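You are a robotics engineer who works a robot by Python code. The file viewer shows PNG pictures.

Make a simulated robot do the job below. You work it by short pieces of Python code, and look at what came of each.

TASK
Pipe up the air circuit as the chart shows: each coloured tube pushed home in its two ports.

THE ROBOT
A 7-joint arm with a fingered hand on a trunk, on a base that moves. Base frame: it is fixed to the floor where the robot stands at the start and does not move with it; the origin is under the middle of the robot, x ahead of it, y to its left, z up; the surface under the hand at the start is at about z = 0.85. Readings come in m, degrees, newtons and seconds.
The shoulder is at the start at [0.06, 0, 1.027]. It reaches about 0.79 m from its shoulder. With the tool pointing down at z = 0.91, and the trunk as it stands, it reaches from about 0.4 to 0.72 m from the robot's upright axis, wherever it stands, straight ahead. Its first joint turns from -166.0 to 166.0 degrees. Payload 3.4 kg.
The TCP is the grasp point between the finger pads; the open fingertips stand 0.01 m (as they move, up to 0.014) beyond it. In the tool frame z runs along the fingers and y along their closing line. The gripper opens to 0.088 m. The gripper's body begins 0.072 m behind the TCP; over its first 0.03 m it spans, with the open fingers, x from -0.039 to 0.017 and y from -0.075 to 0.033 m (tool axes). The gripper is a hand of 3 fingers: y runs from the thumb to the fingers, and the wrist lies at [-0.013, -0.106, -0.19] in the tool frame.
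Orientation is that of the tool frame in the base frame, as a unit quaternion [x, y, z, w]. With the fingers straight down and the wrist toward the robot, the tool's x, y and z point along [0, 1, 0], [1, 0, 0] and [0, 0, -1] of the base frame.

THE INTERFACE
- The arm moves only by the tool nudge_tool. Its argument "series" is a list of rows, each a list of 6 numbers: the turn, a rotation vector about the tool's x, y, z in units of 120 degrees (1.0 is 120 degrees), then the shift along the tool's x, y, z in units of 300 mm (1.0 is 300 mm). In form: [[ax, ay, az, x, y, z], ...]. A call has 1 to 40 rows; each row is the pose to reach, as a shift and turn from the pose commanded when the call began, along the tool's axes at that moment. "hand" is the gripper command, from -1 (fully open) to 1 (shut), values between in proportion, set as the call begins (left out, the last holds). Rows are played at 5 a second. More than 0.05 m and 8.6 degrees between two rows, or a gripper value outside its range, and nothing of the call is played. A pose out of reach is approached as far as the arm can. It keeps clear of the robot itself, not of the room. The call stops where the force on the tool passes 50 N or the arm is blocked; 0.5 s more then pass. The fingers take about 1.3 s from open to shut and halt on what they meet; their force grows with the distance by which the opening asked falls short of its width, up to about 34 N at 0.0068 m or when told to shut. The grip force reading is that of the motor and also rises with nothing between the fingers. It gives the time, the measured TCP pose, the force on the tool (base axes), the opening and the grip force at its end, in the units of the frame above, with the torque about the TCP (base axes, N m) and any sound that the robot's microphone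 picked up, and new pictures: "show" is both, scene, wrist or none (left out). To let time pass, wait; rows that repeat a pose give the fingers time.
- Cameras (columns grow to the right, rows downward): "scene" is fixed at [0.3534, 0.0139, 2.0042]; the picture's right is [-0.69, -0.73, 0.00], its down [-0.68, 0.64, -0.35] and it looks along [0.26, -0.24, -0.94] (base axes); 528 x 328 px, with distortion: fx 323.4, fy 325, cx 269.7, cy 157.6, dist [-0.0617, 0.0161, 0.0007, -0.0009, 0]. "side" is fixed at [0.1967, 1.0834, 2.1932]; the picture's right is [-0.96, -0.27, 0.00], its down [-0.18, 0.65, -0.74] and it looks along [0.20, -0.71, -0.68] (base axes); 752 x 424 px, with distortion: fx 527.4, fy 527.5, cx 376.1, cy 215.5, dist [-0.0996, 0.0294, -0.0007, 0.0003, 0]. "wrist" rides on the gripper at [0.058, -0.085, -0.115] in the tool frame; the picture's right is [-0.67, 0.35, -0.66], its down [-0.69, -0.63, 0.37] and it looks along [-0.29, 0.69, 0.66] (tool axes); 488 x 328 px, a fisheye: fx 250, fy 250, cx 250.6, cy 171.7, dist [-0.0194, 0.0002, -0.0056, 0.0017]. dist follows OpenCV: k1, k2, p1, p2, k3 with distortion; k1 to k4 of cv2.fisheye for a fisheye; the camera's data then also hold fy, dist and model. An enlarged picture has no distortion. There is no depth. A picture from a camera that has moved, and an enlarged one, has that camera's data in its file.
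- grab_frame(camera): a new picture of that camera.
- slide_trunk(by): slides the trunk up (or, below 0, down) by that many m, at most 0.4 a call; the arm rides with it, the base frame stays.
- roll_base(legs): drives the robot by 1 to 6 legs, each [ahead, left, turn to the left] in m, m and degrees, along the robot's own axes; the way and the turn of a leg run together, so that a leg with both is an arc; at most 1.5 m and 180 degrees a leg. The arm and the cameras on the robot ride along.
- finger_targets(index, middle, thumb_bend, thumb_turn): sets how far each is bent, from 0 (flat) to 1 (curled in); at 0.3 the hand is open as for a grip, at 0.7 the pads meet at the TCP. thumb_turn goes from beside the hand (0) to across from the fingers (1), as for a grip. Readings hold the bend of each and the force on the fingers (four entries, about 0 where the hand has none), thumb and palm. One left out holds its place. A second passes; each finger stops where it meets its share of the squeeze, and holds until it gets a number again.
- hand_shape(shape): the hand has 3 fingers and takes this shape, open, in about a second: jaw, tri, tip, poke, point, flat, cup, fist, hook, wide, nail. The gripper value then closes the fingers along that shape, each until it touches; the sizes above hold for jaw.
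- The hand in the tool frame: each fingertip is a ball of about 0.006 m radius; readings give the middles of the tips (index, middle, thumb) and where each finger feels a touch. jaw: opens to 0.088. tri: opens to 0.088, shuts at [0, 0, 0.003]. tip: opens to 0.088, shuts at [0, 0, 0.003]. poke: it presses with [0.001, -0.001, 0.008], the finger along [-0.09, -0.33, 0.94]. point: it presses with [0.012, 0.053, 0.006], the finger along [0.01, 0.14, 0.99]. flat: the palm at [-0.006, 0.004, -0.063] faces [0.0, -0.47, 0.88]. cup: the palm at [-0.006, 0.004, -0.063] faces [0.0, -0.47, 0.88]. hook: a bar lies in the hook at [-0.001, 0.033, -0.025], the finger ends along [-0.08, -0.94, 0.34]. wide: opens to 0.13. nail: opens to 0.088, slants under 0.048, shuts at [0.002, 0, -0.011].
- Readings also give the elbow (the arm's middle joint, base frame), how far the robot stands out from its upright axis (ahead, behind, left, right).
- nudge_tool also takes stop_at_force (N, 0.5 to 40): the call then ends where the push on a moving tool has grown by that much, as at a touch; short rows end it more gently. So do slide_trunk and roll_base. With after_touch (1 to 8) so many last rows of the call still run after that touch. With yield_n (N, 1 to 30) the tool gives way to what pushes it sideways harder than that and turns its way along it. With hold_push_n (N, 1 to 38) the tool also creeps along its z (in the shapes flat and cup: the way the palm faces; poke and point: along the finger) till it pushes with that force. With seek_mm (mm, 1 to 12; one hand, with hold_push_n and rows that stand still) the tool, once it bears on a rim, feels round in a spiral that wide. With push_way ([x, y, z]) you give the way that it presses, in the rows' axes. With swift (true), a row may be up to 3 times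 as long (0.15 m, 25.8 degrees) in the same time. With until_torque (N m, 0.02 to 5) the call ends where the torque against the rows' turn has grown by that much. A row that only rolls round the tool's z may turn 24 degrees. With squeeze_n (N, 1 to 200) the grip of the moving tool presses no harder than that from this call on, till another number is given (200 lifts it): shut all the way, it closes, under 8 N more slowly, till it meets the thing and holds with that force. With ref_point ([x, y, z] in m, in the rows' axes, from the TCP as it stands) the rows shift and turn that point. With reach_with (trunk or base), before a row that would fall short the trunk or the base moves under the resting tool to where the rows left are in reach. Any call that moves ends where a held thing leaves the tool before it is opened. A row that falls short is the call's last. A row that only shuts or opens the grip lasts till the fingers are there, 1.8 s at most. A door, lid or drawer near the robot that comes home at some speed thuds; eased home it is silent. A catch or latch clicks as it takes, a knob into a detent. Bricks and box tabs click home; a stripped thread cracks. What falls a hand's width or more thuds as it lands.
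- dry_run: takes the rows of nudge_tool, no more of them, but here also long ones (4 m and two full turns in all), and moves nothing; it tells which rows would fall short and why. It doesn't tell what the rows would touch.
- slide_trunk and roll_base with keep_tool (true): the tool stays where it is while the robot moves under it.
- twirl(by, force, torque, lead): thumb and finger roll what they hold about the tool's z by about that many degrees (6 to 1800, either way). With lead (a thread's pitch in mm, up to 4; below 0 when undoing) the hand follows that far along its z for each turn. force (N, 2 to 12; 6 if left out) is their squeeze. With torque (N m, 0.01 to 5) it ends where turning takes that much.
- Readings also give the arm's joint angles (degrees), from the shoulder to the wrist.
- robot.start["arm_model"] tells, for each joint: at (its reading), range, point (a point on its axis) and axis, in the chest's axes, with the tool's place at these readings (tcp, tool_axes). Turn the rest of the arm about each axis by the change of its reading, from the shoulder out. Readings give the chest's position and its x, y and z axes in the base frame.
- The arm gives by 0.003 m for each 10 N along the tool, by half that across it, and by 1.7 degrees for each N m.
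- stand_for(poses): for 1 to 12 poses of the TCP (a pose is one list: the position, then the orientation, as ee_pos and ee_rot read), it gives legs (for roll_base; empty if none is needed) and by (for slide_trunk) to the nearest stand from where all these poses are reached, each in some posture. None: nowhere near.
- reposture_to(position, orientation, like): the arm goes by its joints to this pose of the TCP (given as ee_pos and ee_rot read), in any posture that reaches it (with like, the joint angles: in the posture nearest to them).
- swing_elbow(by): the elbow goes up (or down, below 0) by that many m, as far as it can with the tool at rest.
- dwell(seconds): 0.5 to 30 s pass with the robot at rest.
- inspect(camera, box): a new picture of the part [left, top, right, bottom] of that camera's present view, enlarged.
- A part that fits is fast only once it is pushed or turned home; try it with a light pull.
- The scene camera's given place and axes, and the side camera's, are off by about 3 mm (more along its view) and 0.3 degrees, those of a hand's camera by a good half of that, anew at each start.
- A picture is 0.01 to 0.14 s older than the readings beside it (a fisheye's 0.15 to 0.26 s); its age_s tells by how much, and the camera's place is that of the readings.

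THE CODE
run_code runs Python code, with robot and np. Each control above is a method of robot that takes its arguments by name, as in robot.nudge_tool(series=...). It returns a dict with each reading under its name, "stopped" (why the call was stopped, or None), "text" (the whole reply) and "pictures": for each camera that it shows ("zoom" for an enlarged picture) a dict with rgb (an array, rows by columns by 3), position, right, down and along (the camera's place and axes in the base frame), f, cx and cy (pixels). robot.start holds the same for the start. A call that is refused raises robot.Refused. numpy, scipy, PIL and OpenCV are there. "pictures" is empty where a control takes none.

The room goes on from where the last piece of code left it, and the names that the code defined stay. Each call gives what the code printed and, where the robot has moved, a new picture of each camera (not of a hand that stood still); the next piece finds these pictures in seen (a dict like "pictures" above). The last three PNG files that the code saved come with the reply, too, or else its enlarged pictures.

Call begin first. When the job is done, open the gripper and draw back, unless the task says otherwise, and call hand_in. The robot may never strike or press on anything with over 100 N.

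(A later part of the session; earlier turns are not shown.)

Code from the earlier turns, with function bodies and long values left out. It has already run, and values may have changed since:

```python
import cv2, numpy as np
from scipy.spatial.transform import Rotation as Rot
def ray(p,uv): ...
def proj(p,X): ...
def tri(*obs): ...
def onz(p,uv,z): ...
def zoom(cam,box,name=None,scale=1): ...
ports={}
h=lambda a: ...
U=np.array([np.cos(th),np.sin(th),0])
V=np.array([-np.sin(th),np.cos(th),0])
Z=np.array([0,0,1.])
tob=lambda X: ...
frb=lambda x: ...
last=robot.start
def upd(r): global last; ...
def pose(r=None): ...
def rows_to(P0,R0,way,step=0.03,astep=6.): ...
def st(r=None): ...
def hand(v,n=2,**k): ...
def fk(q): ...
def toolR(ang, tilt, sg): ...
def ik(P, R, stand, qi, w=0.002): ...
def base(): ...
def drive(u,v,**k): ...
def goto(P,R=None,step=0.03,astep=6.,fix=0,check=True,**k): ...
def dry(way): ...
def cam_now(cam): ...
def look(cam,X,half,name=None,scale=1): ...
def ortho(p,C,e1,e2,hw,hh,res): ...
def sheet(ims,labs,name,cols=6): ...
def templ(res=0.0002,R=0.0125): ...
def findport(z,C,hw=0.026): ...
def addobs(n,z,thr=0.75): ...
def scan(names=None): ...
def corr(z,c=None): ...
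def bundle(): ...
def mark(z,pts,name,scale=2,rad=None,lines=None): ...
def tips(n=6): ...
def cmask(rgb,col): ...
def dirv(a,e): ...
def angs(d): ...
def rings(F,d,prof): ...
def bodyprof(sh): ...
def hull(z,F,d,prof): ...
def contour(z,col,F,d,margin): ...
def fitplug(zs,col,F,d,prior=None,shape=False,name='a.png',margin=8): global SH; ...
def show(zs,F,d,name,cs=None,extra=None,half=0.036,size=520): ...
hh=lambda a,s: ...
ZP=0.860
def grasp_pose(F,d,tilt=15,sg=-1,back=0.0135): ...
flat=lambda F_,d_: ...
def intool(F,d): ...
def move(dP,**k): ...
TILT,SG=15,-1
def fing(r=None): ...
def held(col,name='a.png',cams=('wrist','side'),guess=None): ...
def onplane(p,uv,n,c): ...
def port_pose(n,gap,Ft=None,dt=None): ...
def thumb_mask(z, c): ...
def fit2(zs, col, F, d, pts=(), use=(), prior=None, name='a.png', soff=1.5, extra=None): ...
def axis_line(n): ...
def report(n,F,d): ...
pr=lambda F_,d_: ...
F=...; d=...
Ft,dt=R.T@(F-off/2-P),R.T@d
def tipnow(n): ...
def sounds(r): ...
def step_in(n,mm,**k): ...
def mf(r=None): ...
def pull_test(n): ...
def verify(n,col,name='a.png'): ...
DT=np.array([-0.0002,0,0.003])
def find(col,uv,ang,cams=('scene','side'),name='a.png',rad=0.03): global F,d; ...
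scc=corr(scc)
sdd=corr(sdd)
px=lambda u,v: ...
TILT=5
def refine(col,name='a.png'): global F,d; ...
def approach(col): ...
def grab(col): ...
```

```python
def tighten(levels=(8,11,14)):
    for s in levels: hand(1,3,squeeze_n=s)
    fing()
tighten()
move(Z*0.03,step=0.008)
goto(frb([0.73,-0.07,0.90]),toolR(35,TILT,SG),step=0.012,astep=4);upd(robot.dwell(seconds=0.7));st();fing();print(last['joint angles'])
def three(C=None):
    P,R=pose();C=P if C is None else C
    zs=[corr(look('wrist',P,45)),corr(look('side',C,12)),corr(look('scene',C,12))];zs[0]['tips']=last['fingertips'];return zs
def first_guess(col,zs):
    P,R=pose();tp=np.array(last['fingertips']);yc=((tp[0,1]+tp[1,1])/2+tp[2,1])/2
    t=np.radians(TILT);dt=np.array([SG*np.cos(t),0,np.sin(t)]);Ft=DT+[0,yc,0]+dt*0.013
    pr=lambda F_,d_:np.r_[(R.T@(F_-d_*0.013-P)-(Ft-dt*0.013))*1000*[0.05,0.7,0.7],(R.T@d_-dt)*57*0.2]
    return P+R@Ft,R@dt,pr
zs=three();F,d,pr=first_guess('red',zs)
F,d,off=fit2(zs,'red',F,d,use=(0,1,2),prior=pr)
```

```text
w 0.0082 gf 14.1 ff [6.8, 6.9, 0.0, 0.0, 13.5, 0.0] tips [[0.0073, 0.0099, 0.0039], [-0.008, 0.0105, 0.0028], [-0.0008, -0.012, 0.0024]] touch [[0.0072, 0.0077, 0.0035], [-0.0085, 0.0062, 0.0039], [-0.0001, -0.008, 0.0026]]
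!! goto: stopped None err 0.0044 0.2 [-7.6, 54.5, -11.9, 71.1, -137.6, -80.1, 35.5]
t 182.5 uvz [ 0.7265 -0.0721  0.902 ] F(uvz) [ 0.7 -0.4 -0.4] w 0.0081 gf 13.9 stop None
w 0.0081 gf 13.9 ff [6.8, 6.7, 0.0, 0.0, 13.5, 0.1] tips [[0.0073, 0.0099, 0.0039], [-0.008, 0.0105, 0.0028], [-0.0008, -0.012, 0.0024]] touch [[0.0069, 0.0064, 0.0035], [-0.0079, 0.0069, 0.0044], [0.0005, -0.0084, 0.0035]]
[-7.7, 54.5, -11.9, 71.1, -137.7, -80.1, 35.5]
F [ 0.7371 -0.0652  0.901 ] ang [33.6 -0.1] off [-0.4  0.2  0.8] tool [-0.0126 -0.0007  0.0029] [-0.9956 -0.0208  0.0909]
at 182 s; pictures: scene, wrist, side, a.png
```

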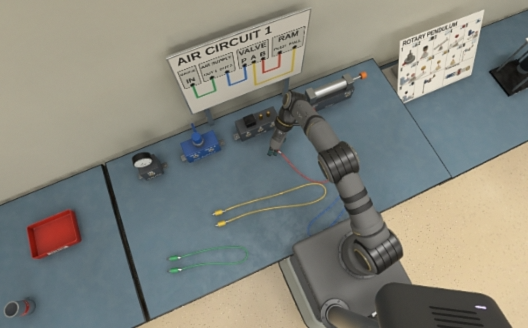

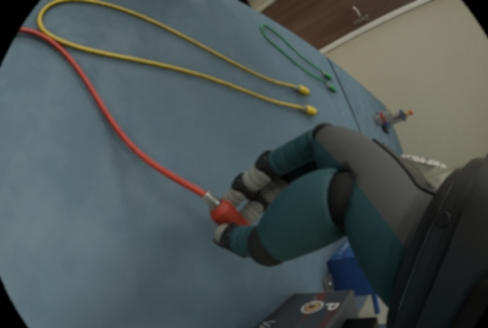

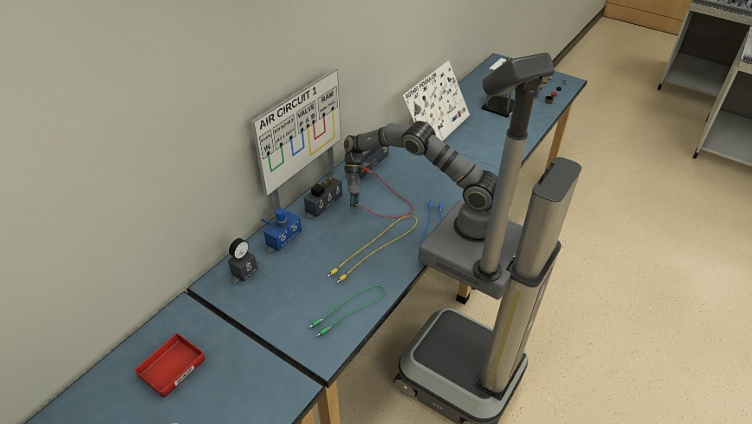

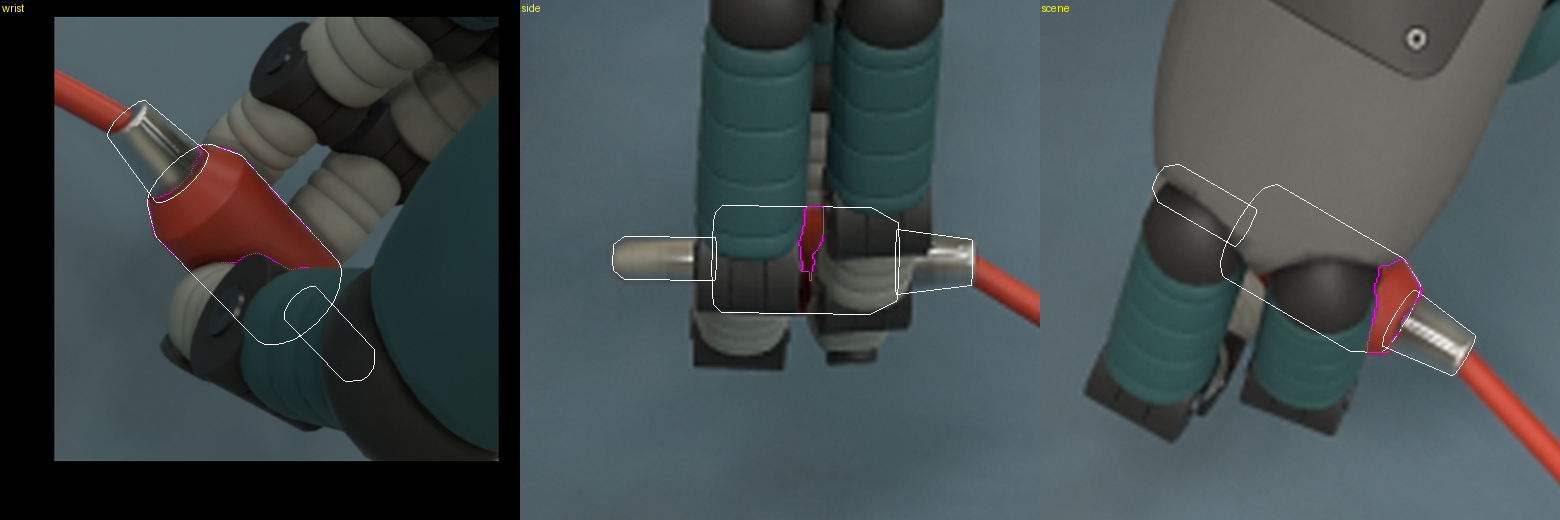

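```python
def store():
    global Ft,dt
    P,R=pose();Ft,dt=R.T@(F-off-P),R.T@d
def measure(n,col,name='a.png',pts=()):
    global F,d,off
    upd(robot.dwell(seconds=0.6));zs=three();P,R=pose()
    pr=lambda F_,d_:np.r_[(R.T@d_-dt)*57/0.8,(R.T@(F_-P)-Ft)*1000/0.8]
    F,d,off=fit2(zs,col,P+R@Ft,R@dt,pts,use=(0,1,2),prior=pr,extra=axis_line(n),name=name)
    return report(n,F,d),zs
store()
Pp,Rp=port_pose('B',0.008,Ft,dt)
goto(Pp-U*0.035,Rp,step=0.012,astep=4)
goto(Pp,Rp,step=0.006,stop_at_force=4)
t,zs=measure('B','red');st();fing()
```

```text
F [ 0.804  -0.1044  0.8965] ang [0.1 0.2] off [-0.5  0.3  0.2] tool [-0.0132 -0.0016  0.0033] [-0.9958 -0.0158  0.0903]
pin tip vs port (u,v,z mm) [-9.4 -0.6  2.8] ang [0.1 0.2]
t 187.2 uvz [ 0.7909 -0.1033  0.8983] F(uvz) [-1.2 -0.9 -1.6] w 0.0086 gf 13.8 stop None
w 0.0086 gf 13.8 ff [7.1, 6.8, 0.0, 0.0, 13.9, 0.1] tips [[0.0073, 0.0099, 0.0039], [-0.008, 0.0105, 0.0028], [-0.0009, -0.0121, 0.0016]] touch [[0.0073, 0.0072, 0.0031], [-0.0087, 0.0069, 0.0039], [-0.0009, -0.0084, 0.003]]
at 187 s; pictures: scene, wrist, side, a.png
```

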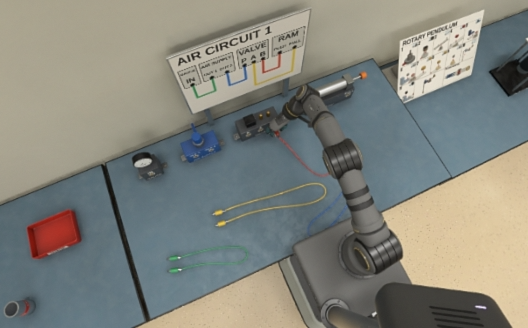

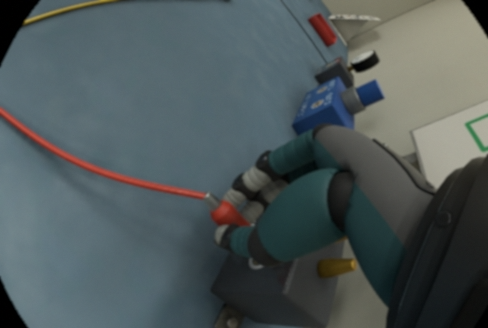

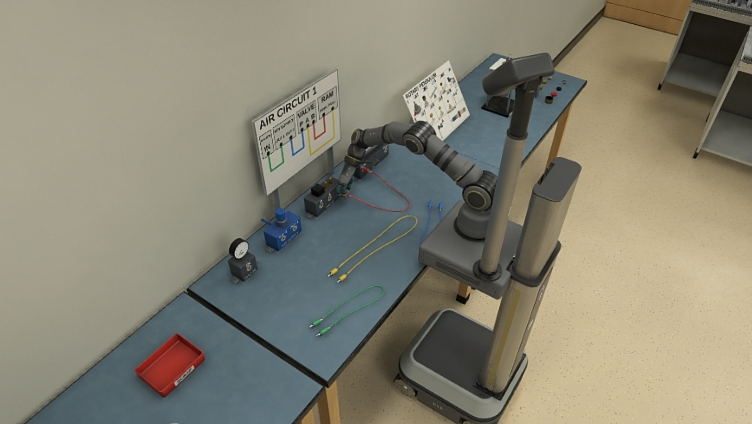

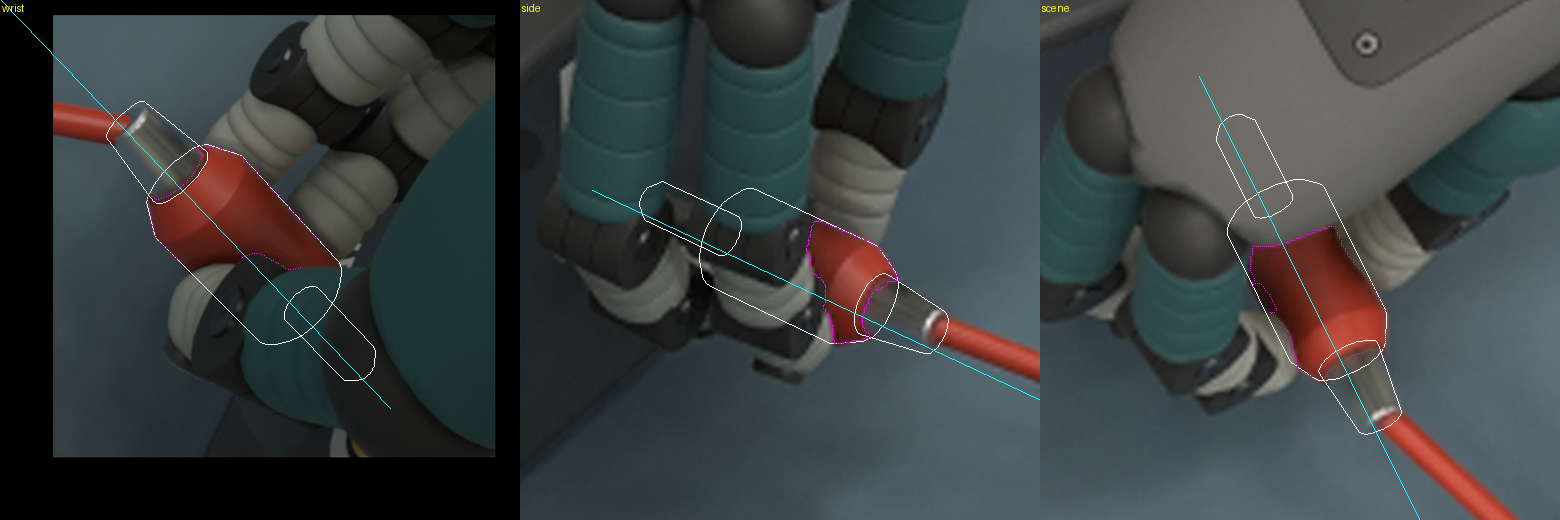

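```python
def align(n,col,t,gap=3.,tol=0.7):
    for i in range(5):
        if np.hypot(t[1],t[2])<tol and t[0]>-gap-2: break
        du=max(0,-gap-t[0]) if np.hypot(t[1],t[2])<2 else max(0,-gap-2-t[0])
        r=move(frb([du,-t[1]*0.85,-t[2]*0.85])/1000,step=0.002,stop_at_force=3)
        t,zs=measure(n,col)
        if r['stopped']: break
    return t
def rebase():
    global Ft,dt
    P,R=pose();Ft=R.T@(F-P)
t=align('B','red',t)
if np.hypot(t[1],t[2])<1:
    Fs=Ft.copy();rebase()
    for i in range(6):
        r=step_in('B',2.5,stop_at_force=6)
        if r['stopped'] or mf()[0]<-7 or tipnow('B')[0]>9: break
    Ft=Fs;t,zs=measure('B','red');fing()
```

```text
F [ 0.8079 -0.1037  0.8945] ang [-0.   0.1] off [-0.8  0.4  0.5] tool [-0.0131 -0.0009  0.0029] [-0.9955 -0.0196  0.0923]
pin tip vs port (u,v,z mm) [-5.5  0.   0.8] ang [-0.   0.1]
F [ 0.8116 -0.1028  0.8932] ang [0.3 0.2] off [-0.7 -0.2  1.5] tool [-0.0123 -0.0018  0.0031] [-0.9958 -0.0144  0.0903]
pin tip vs port (u,v,z mm) [-1.8  1.  -0.5] ang [0.3 0.2]
F [ 0.8109 -0.1041  0.8939] ang [0.3 0.3] off [-0.8 -0.1  1. ] tool [-0.0126 -0.0018  0.0031] [-0.9958 -0.0134  0.0902]
pin tip vs port (u,v,z mm) [-2.4 -0.2  0.2] ang [0.3 0.3]
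[-0.8 -1.5  1.8] F [-0.1  0.1 -0.6] w 0.0094 gf 13.8 ff [ 7.   7.  14.1] None
[ 1.8 -0.8  0.1] F [-0.4  0.4 -0.5] w 0.0094 gf 14.5 ff [ 7.   6.7 14.1] None
[ 3.3 -1.5  0.2] F [-2.1 -1.5  0.4] w 0.0085 gf 14.4 ff [ 6.9  5.6 14.1] None
[ 6.4 -0.8 -0.7] F [-3.8 -0.4  0.4] w 0.0085 gf 13.8 ff [ 6.9  6.6 14. ] None
[ 8.  -0.6 -0.1] F [-3.1 -0.7  0.6] w 0.0086 gf 13.7 ff [ 7.1  6.1 14. ] None
[ 8.4 -2.1  0.2] F [-5.7  0.1 -0.5] w 0.0086 gf 14.3 ff [ 7.1  6.4 14. ] None
F [ 0.8211 -0.1047  0.8945] ang [-0.7 -0.4] off [-0.1 -0.   1.6] tool [-0.0113 -0.0008  0.0029] [-0.9947 -0.0296  0.0989]
pin tip vs port (u,v,z mm) [ 7.8 -1.1  0.7] ang [-0.7 -0.4]
w 0.0086 gf 13.9 ff [7.1, 6.4, 0.0, 0.1, 14.0, 0.0] tips [[0.008, 0.0101, 0.0041], [-0.008, 0.0105, 0.0028], [0.0002, -0.0121, 0.0022]] touch [[0.0076, 0.0067, 0.0029], [-0.0077, 0.0063, 0.0034], [0.0005, -0.0079, 0.0035]]
at 200 s; pictures: scene, wrist, side, a.png
```

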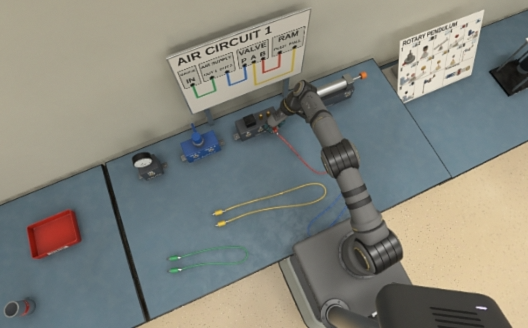

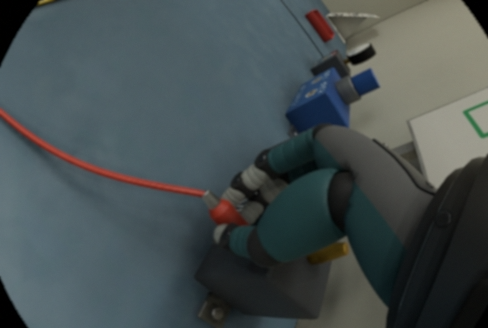

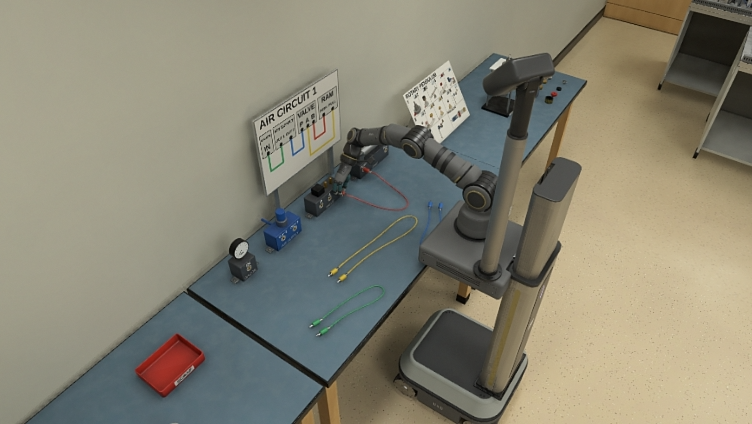

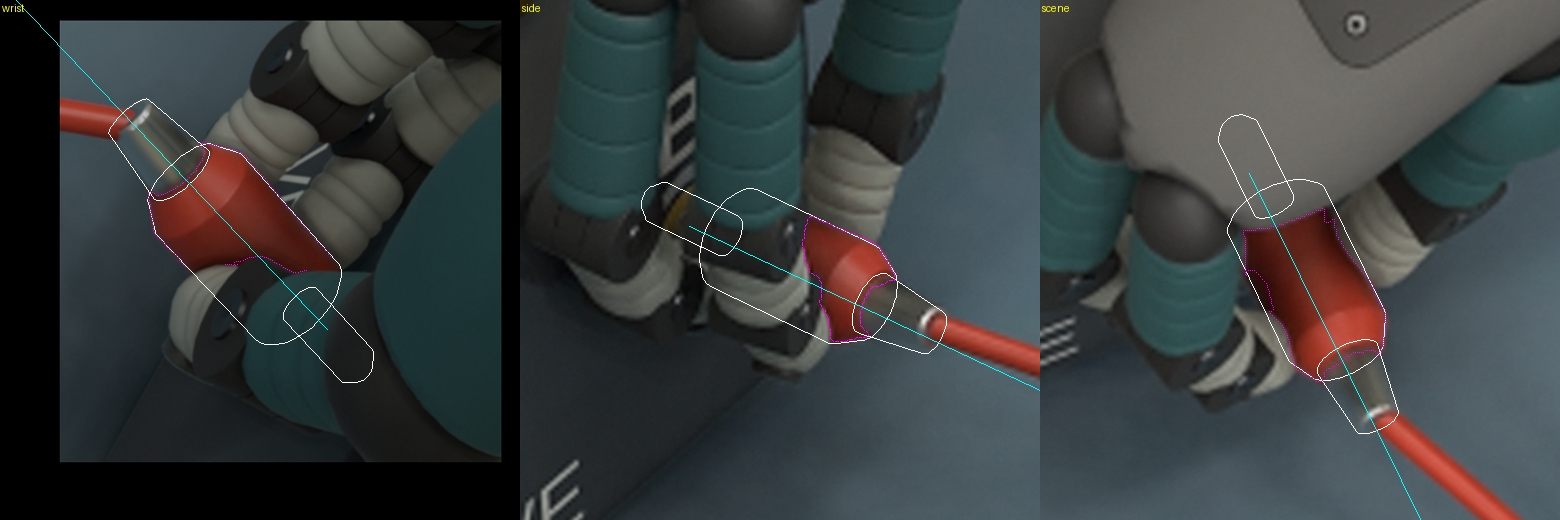

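```python
rebase()
step_in('B',2,stop_at_force=6)
for i in range(4):
    if mf()[0]>-2.5: break
    step_in('B',-1.5)
hand(0.45,3);upd(robot.dwell(seconds=0.5));st()
def inport(n,col,depth=0.009,name='a.png'):
    # plug sits in port n: fit it, and give its pose in the tool frame from the wrist view
    global F,d,off
    zs=three();F0=ports[n]-U*(0.014-depth)
    pr=lambda F_,d_:np.r_[tob(d_)[1:]*57*0.5]
    F,d,off=fit2(zs,col,F0,U,use=(0,1,2),prior=pr,extra=axis_line(n),name=name);report(n,F,d);return intool(F-off,d)
Ft,dt=inport('B','red',name='b.png')
def regrip_move(n,col,back=0.0158):
    global Ft,dt
    for i in range(3):
        P,R=pose();want=DT+[0,-0.001,-0.0005]+dt*back;e=R@(Ft-want)
        print('  regrip err',tob(e)*1000)
        if np.linalg.norm(e)<0.001:break
        move(e*0.85,step=0.003,stop_at_force=3);upd(robot.dwell(seconds=0.5))
        Ft,dt=inport(n,col,tob(F-ports[n])[0]+0.014)
regrip_move('B','red')
```

```text
[10.3  0.5  0. ] F [-10.1  -1.3  -0.2] w 0.0086 gf 13.8 ff [ 7.   5.5 14.2] None
[10.1  0.2 -0.1] F [-7.5 -1.2  0.7] w 0.0084 gf 14.2 ff [ 6.7  6.5 14.1] None
[ 8.4 -1.1 -0.3] F [-3.  -0.4 -0.4] w 0.0084 gf 13.6 ff [ 6.4  7.2 13.7] None
[ 7.9 -0.8  0. ] F [-0.3 -2.  -1.4] w 0.0084 gf 14.1 ff [ 6.1  6.1 14. ] None
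t 205.5 uvz [ 0.8099 -0.1037  0.8958] F(uvz) [ 0.  -0.7  0.2] w 0.0224 gf 0.0 stop None
F [ 0.8222 -0.1043  0.894 ] ang [-0.3 -1.4] off [-0.6 -0.3  0.1] tool [-0.0127 -0.0006  0.0031] [-0.9927 -0.0238  0.1179]
pin tip vs port (u,v,z mm) [ 8.8 -0.6 -0.1] ang [-0.3 -1.4]
  regrip err [-3.3469  0.7057  0.915 ]
F [ 0.8218 -0.1042  0.8945] ang [-0.2 -0.9] off [-0.5  0.6  0.5] tool [-0.0137 -0.0034  0.0034] [-0.9937 -0.0224  0.1097]
pin tip vs port (u,v,z mm) [ 8.5 -0.5  0.6] ang [-0.2 -0.9]
  regrip err [-2.243  -2.1007  0.6414]
F [ 0.822  -0.1043  0.8939] ang [-0.2 -1. ] off [-0.8 -0.   0.5] tool [-0.0167 -0.0009  0.0035] [-0.9935 -0.0226  0.1119]
pin tip vs port (u,v,z mm) [ 8.7 -0.6 -0.1] ang [-0.2 -1. ]
  regrip err [0.6724 0.5022 0.8636]
F [ 0.822  -0.1043  0.8939] ang [-0.3 -1. ] off [-0.4  0.   0.3] tool [-0.0159 -0.0018  0.0047] [-0.9934 -0.0245  0.112 ]
pin tip vs port (u,v,z mm) [ 8.7 -0.7 -0.1] ang [-0.3 -1. ]
at 209 s; pictures: scene, wrist, side, b.png, a.png
```

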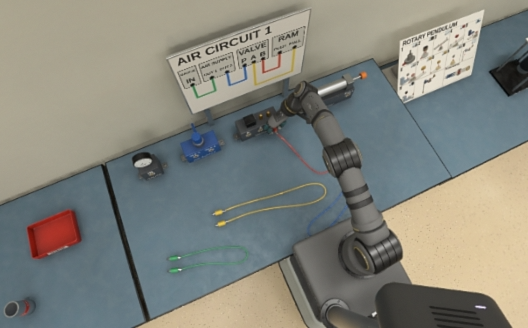

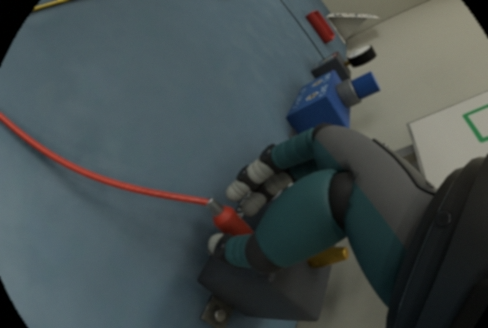

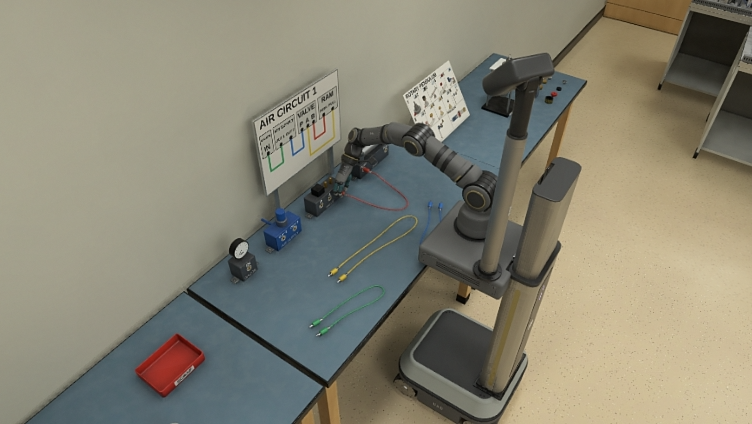

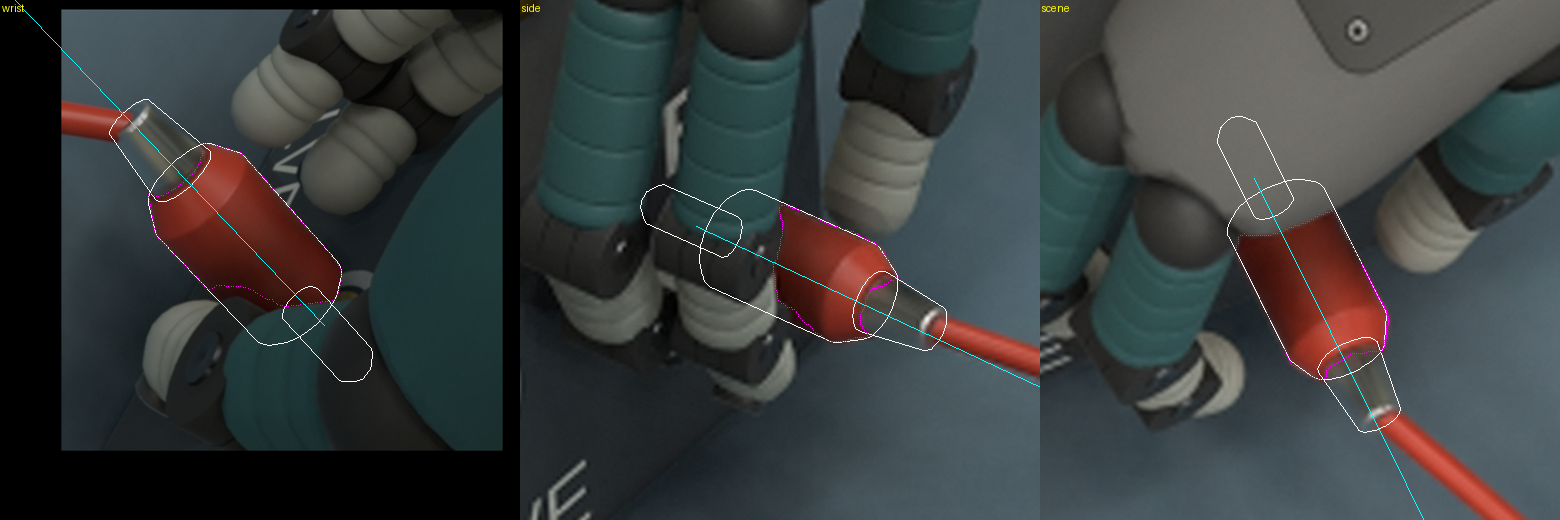

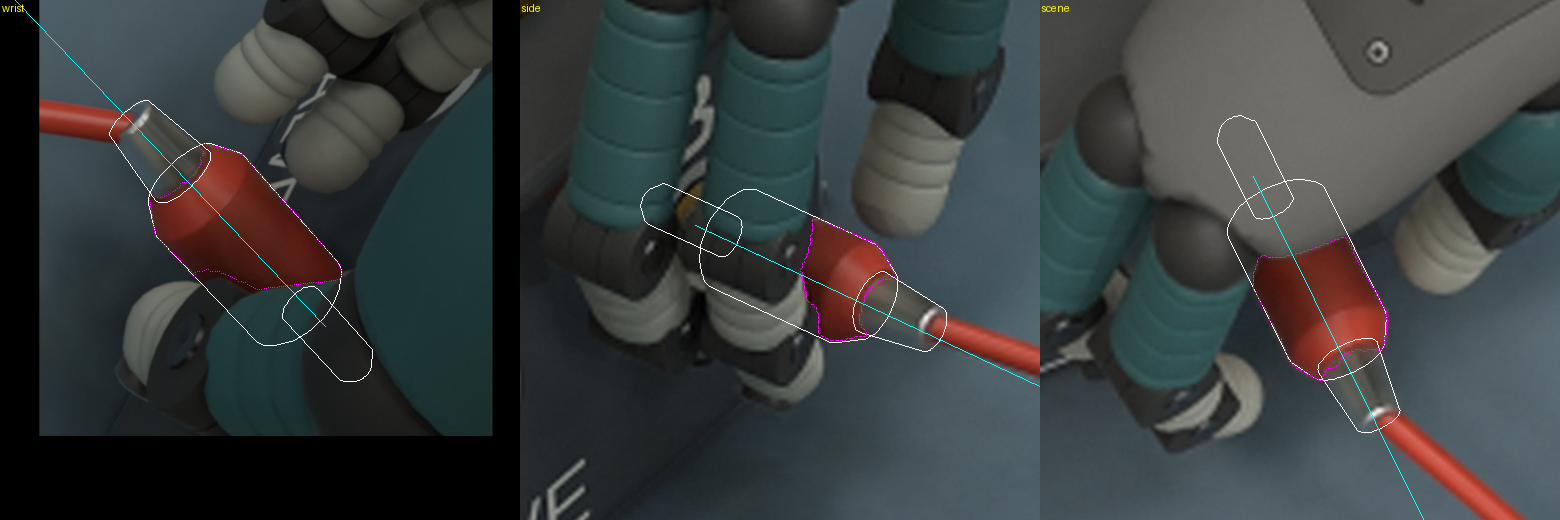

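```python
def push_home(n,maxf=24):
    for i in range(12):
        r=step_in(n,1.8,stop_at_force=14)
        if 'snap' in r['text'] or 'click' in r['text']:
            step_in(n,1.0,stop_at_force=10);return True
        if r['stopped'] or mf()[0]<-maxf or r['grip_force']<4 or tipnow(n)[0]>18.5: break
    return False
move(-Z*0.001)
hand(1,6,squeeze_n=5);st();fing();tighten((10,15))
rebase()
ok=push_home('B');print(ok);fing()
zs=verify('B','red')
```

```text
t 211.7 uvz [ 0.8074 -0.1034  0.8956] F(uvz) [-0.8  0.2 -0.3] w 0.0088 gf 4.9 stop None
w 0.0088 gf 4.9 ff [3.1, 2.4, 0.1, 0.0, 5.5, 0.1] tips [[0.0084, 0.0093, 0.0042], [-0.0075, 0.0105, 0.0022], [0.0, -0.0133, 0.0028]] touch [[0.007, 0.006, 0.0031], [-0.0082, 0.0064, 0.0039], [0.0, -0.0091, 0.0027]]
w 0.0073 gf 10.5 ff [6.9, 5.6, 0.0, 0.1, 12.2, 0.1] tips [[0.008, 0.0091, 0.0051], [-0.0072, 0.0096, 0.0031], [-0.0005, -0.0121, 0.0025]] touch [[0.0074, 0.0059, 0.0042], [-0.0078, 0.006, 0.0035], [0.0003, -0.0089, 0.0025]]
[ 9.8 -1.5 -0.3] F [-3.1  0.4  0. ] w 0.0073 gf 15.5 ff [ 8.2  7.1 14.6] None
[ 9.8 -0.1 -0.7] F [-6.8  0.3  0.4] w 0.0073 gf 15.4 ff [ 8.2  6.6 14.3] None
[11.3  0.4  0.4] F [-9.2  0.3 -0.3] w 0.0066 gf 14.8 ff [ 7.8  6.7 14.6] None
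[10.3 -0.4 -0.4] F [-11.5   0.5   0.4] w 0.0066 gf 14.9 ff [ 7.9  7.1 14.6] None
[12.   0.1 -0.1] F [-13.2  -0.2   0.5] w 0.0066 gf 15.0 ff [ 7.7  6.8 15. ] None
[14.1 -0.7 -0.7] F [-10.4  -0.    0.6] w 0.0071 gf 15.3 ff [ 7.6  6.8 14.7] None
  >> ['heard: snap']
[14.4 -0.5 -0.8] F [-11.8  -0.6   0.2] w 0.007 gf 15.3 ff [ 7.7  6.6 15. ] None
True
w 0.007 gf 15.3 ff [7.7, 6.6, 0.1, 0.0, 15.0, 0.0] tips [[0.0077, 0.0104, 0.0042], [-0.0049, 0.0098, 0.0042], [0.0005, -0.0116, 0.0018]] touch [[0.0069, 0.0056, 0.0037], [-0.006, 0.0059, 0.004], [0.0012, -0.0079, 0.0032]]
at 221 s; pictures: scene, wrist, side, a.png
```

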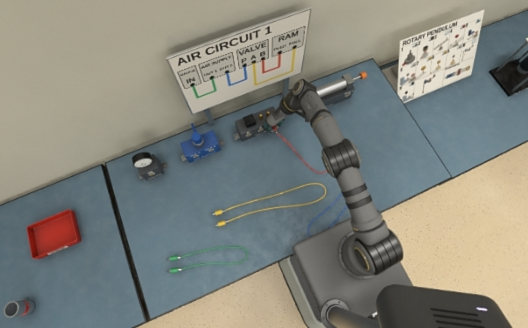

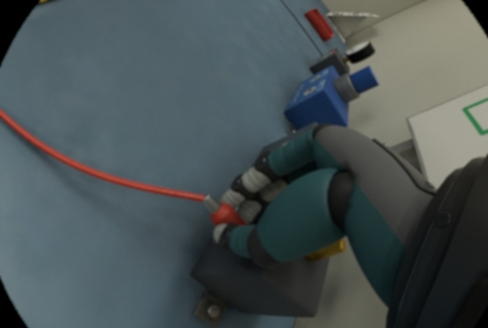

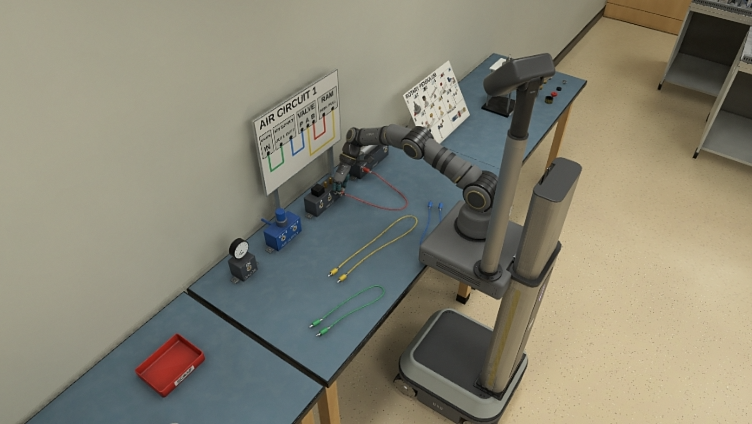

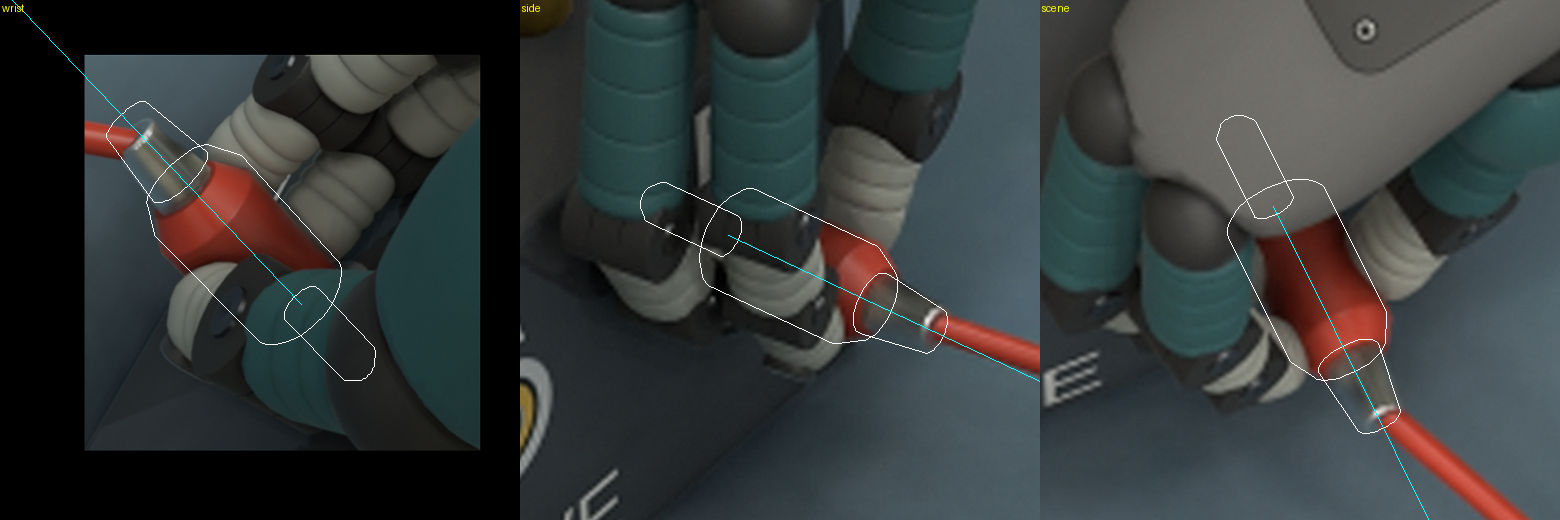

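```python
def finish(n,col):
    for i in range(10):
        f=mf()[0]
        if f>2.5:break
        step_in(n,-2.5 if f<-6 else -1.2)
    step_in(n,1.0)
    hand(0.42,4);st()
    move(frb([-0.004,0,0.012]),step=0.004,stop_at_force=4)
    move(frb([-0.04,0,0.05]),step=0.01,stop_at_force=5);hand(0.36,2);st()
    return verify(n,col)
zs=finish('B','red')
goto(frb([0.66,-0.1,1.0]),toolR(0,TILT,SG),step=0.02)
print(px(217,212),px(221,223))
find('yellow',px(217,212),83,name='b.png');Y1=(F.copy(),d.copy())
stand0=(0.22,0,0,1.1165)
for v in (0.0,0.1,0.2,0.26):
    for qi in (np.array(last['joint angles']),np.array([10,50,0,80,35,70,-110.])):
        Pg,Rg=grasp_pose(F,d,TILT,SG);qq=qi.copy()
        for a in (0,30,60,83): qq,e,el=ik(Pg,toolR(a,TILT,SG),(0.2,v,0,1.1165),qq)
        print(v,qq.round(0),round(e,3),el)
```

```text
[13.5 -0.8 -1.2] F [-6.9  0.2  1. ] w 0.0071 gf 15.0 ff [ 7.8  7.3 14.8] None
[14.8 -0.2 -1. ] F [-4.7  0.9 -0.1] w 0.007 gf 15.0 ff [ 7.6  6.2 13.6] None
[14.5 -0.  -1. ] F [-2.4 -0.4  0.6] w 0.0067 gf 15.4 ff [ 7.6  6.1 14.6] None
[11.5 -1.2 -1.1] F [ 1.3 -0.  -0. ] w 0.0066 gf 14.8 ff [ 6.8  6.  13.9] None
[11.4 -1.  -1.2] F [ 2.3 -0.  -0.2] w 0.0066 gf 15.3 ff [ 7.3  5.8 14.3] None
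[10.4 -1.2 -0.9] F [4.8 0.5 0.9] w 0.0069 gf 15.1 ff [ 6.8  6.8 14.2] None
[10.8 -1.3 -0.9] F [2.9 0.8 0.9] w 0.007 gf 14.9 ff [ 7.1  7.6 14.6] None
t 229.6 uvz [ 0.8089 -0.1039  0.8947] F(uvz) [ 0.4 -0.4  0.1] w 0.0237 gf 0.1 stop None
t 234.7 uvz [ 0.7654 -0.1042  0.958 ] F(uvz) [ 0.8 -0.2  0.8] w 0.0255 gf 0.0 stop None
[0.6097 0.2106] [0.5675 0.2115]
yellow at [0.6073 0.2179 0.8605] ang [83.7 -0. ]
0.0 [ -28.   56.   -8.   77. -153.  -82.   15.] 0.0 [0.4702 0.1047 1.2357]
0.0 [ -12.   57.   16.   77.    9.   78. -154.] 0.0 [0.4892 0.0582 1.2325]
0.1 [ -19.   51.  -10.   87. -158.  -80.    4.] 0.0 [0.4734 0.1656 1.2562]
0.1 [  -3.   51.   11.   87.    7.   77. -166.] 0.0 [0.4828 0.1175 1.2559]
0.2 [  -9.   50.  -14.   90. -163.  -80.   -7.] 0.0 [0.4792 0.2254 1.2604]
0.2 [  14.   50.   16.   90.   -4.   78. -172.] 0.0 [0.4771 0.1563 1.2591]
0.26 [  -5.   51.  -19.   88. -164.  -81.  -15.] 0.0 [0.4847 0.2691 1.2537]
0.26 [  28.   53.   26.   88.  -15.   81. -172.] 0.0 [0.4673 0.1652 1.2486]
at 237 s; pictures: scene, wrist, side, a.png, b.png
```

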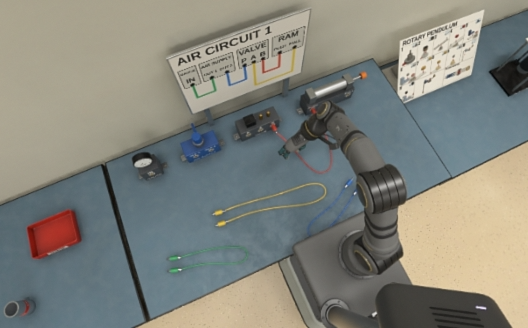

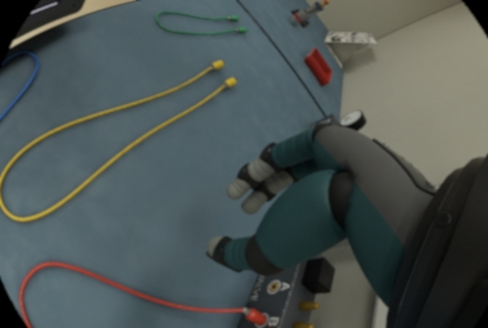

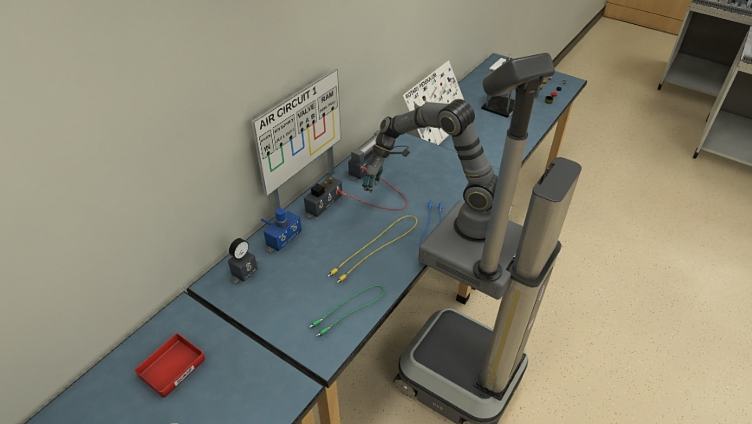

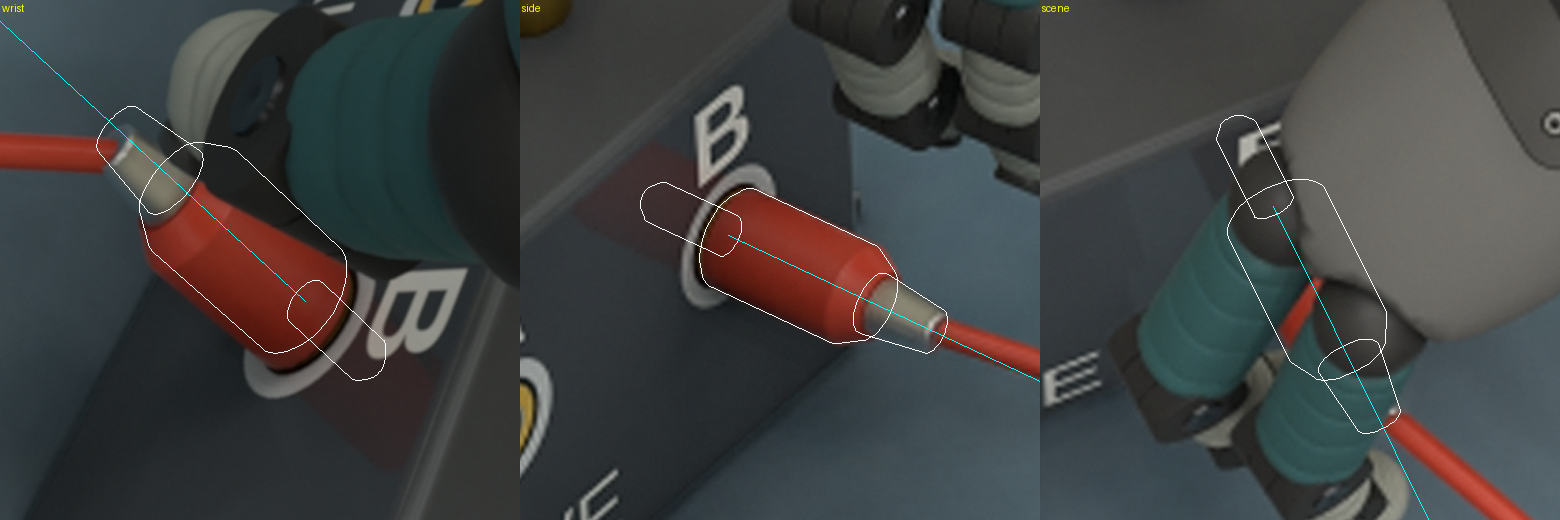

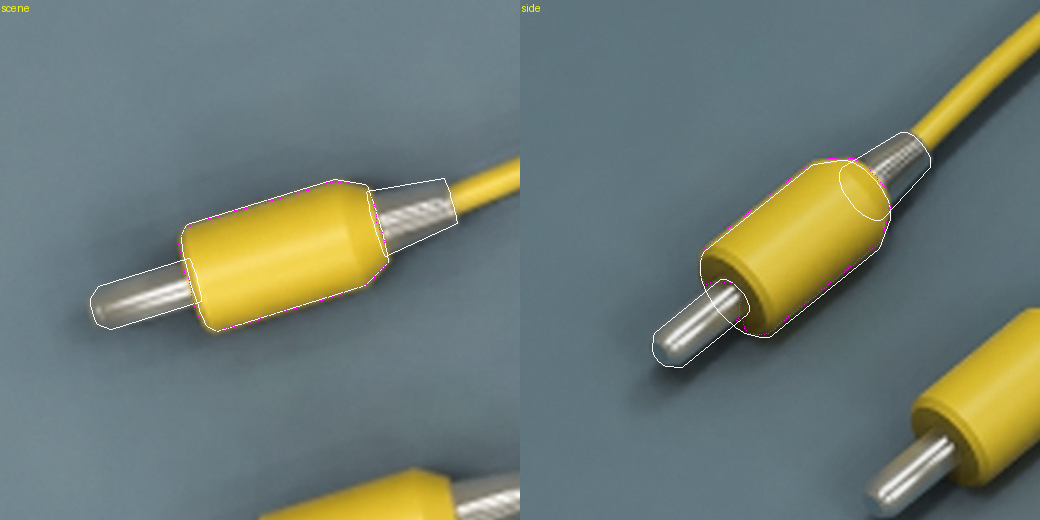

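```python
drive(0.2,0.0)
Pg,Rg=grasp_pose(F,d,TILT,SG)
print(dry([(Pg+Z*0.08,Rg),(Pg,Rg)]))
goto(Pg+Z*0.08,Rg,step=0.025,astep=5)
approach('yellow')
```

```text
base [ 0.1984 -0.0019 -0.11  ] None
every row is in reach
fingertips at the last pose, as now bent (base frame): [[0.618, -0.008, 0.859], [0.624, 0.006, 0.86], [0.658, -0.018, 0.861]]
plug [0.6077 0.2195 0.86  ] [83.7 -0. ] err tool mm [-0.1 -1.6 31.8] rot [ 0.1 -0.1 -0.3]
plug [0.6081 0.2185 0.86  ] [83.3 -0. ] err tool mm [ 1.4 -3.   5.8] rot [-0.2 -0.1 -0. ]
plug [0.6073 0.2193 0.8601] [83.5  0. ] err tool mm [0.7 0.8 6.2] rot [-0.2 -0.1  0.2]
t 248.2 uvz [0.6065 0.2054 0.8693] F(uvz) [ 0.  -0.6  0.8] w 0.0255 gf 0.0 stop None
[-33.3, 56.2, -15.7, 75.8, -147.1, -84.8, 11.7]
at 248 s; pictures: scene, wrist, side, a.png
```

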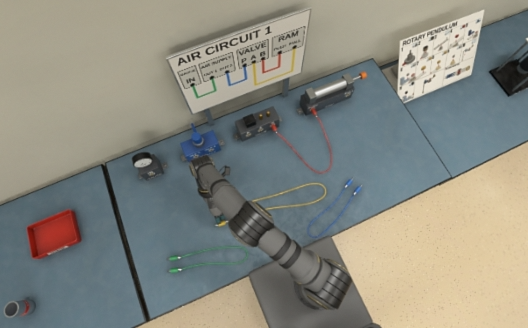

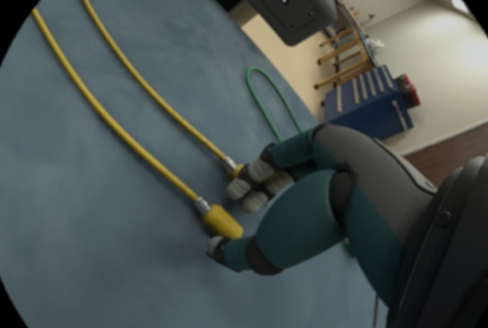

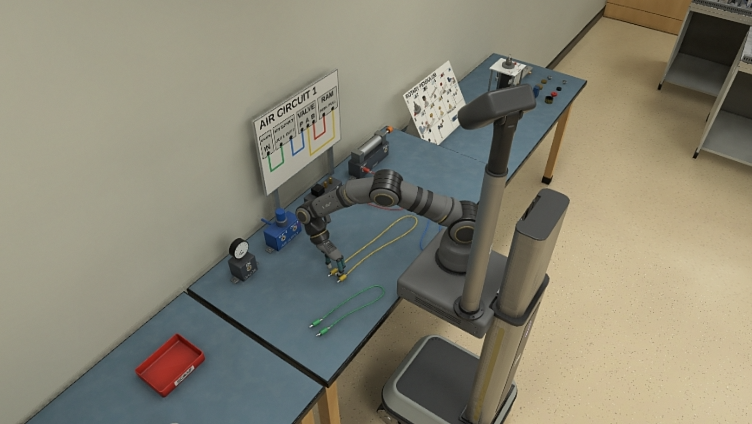

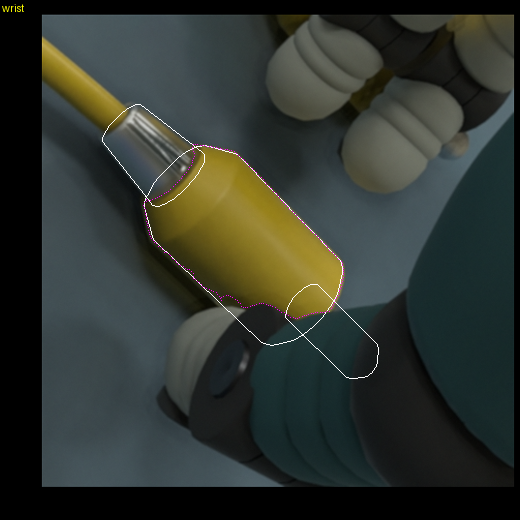

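```python
def grab(col):
    for k in range(3):
        r=hand(0.45,10,hold_push_n=4.5)
        for j in range(2):
            if mf()[2]<3: r=hand(0.45,6,hold_push_n=4.5)
        st();print(last['finger forces'])
        Pg,Rg=refine(col,'b.png');P,R=pose();e=Pg-P;e[2]=0;et=R.T@e
        if (-0.0012<et[0]<0.0018 and abs(et[1])<0.003) or k==2: break
        move(Z*0.004,step=0.002);move(e*0.8)
    r=hand(1,8,hold_push_n=4.5,squeeze_n=5);st()
    move(Z*0.004,step=0.002);move(Z*0.008,step=0.004);upd(robot.dwell(seconds=0.5));st();fing()
    P,R=pose();corr(look('wrist',P,45,'a.png',1.2))
move(-d*0.0008)
grab('yellow')
```

```text
t 252.3 uvz [0.6055 0.2055 0.8609] F(uvz) [ 0.6 -0.1  3.9] w 0.025 gf 0.0 stop None
[2.7, 0.1, 0.0, 0.0, 1.2, 0.0]
plug [0.6083 0.2179 0.86  ] [83. -0.] err tool mm [ 1.1 -1.2 -2.2] rot [-0.2 -0.  -0.4]
t 254.3 uvz [0.6064 0.2048 0.8609] F(uvz) [-0.9  0.5  5.2] w 0.0079 gf 4.5 stop None
t 256.4 uvz [0.6059 0.2067 0.8696] F(uvz) [-0.5 -0.4 -0.1] w 0.0079 gf 4.7 stop None
w 0.0079 gf 4.7 ff [3.0, 3.3, 0.1, 0.0, 6.2, 0.0] tips [[0.0077, 0.0107, 0.0042], [-0.0072, 0.0111, 0.0035], [0.0, -0.0122, 0.0028]] touch [[0.0082, 0.0074, 0.0038], [-0.0075, 0.007, 0.0037], [0.0005, -0.0077, 0.0028]]
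at 256 s; pictures: scene, wrist, side, b.png, a.png
```

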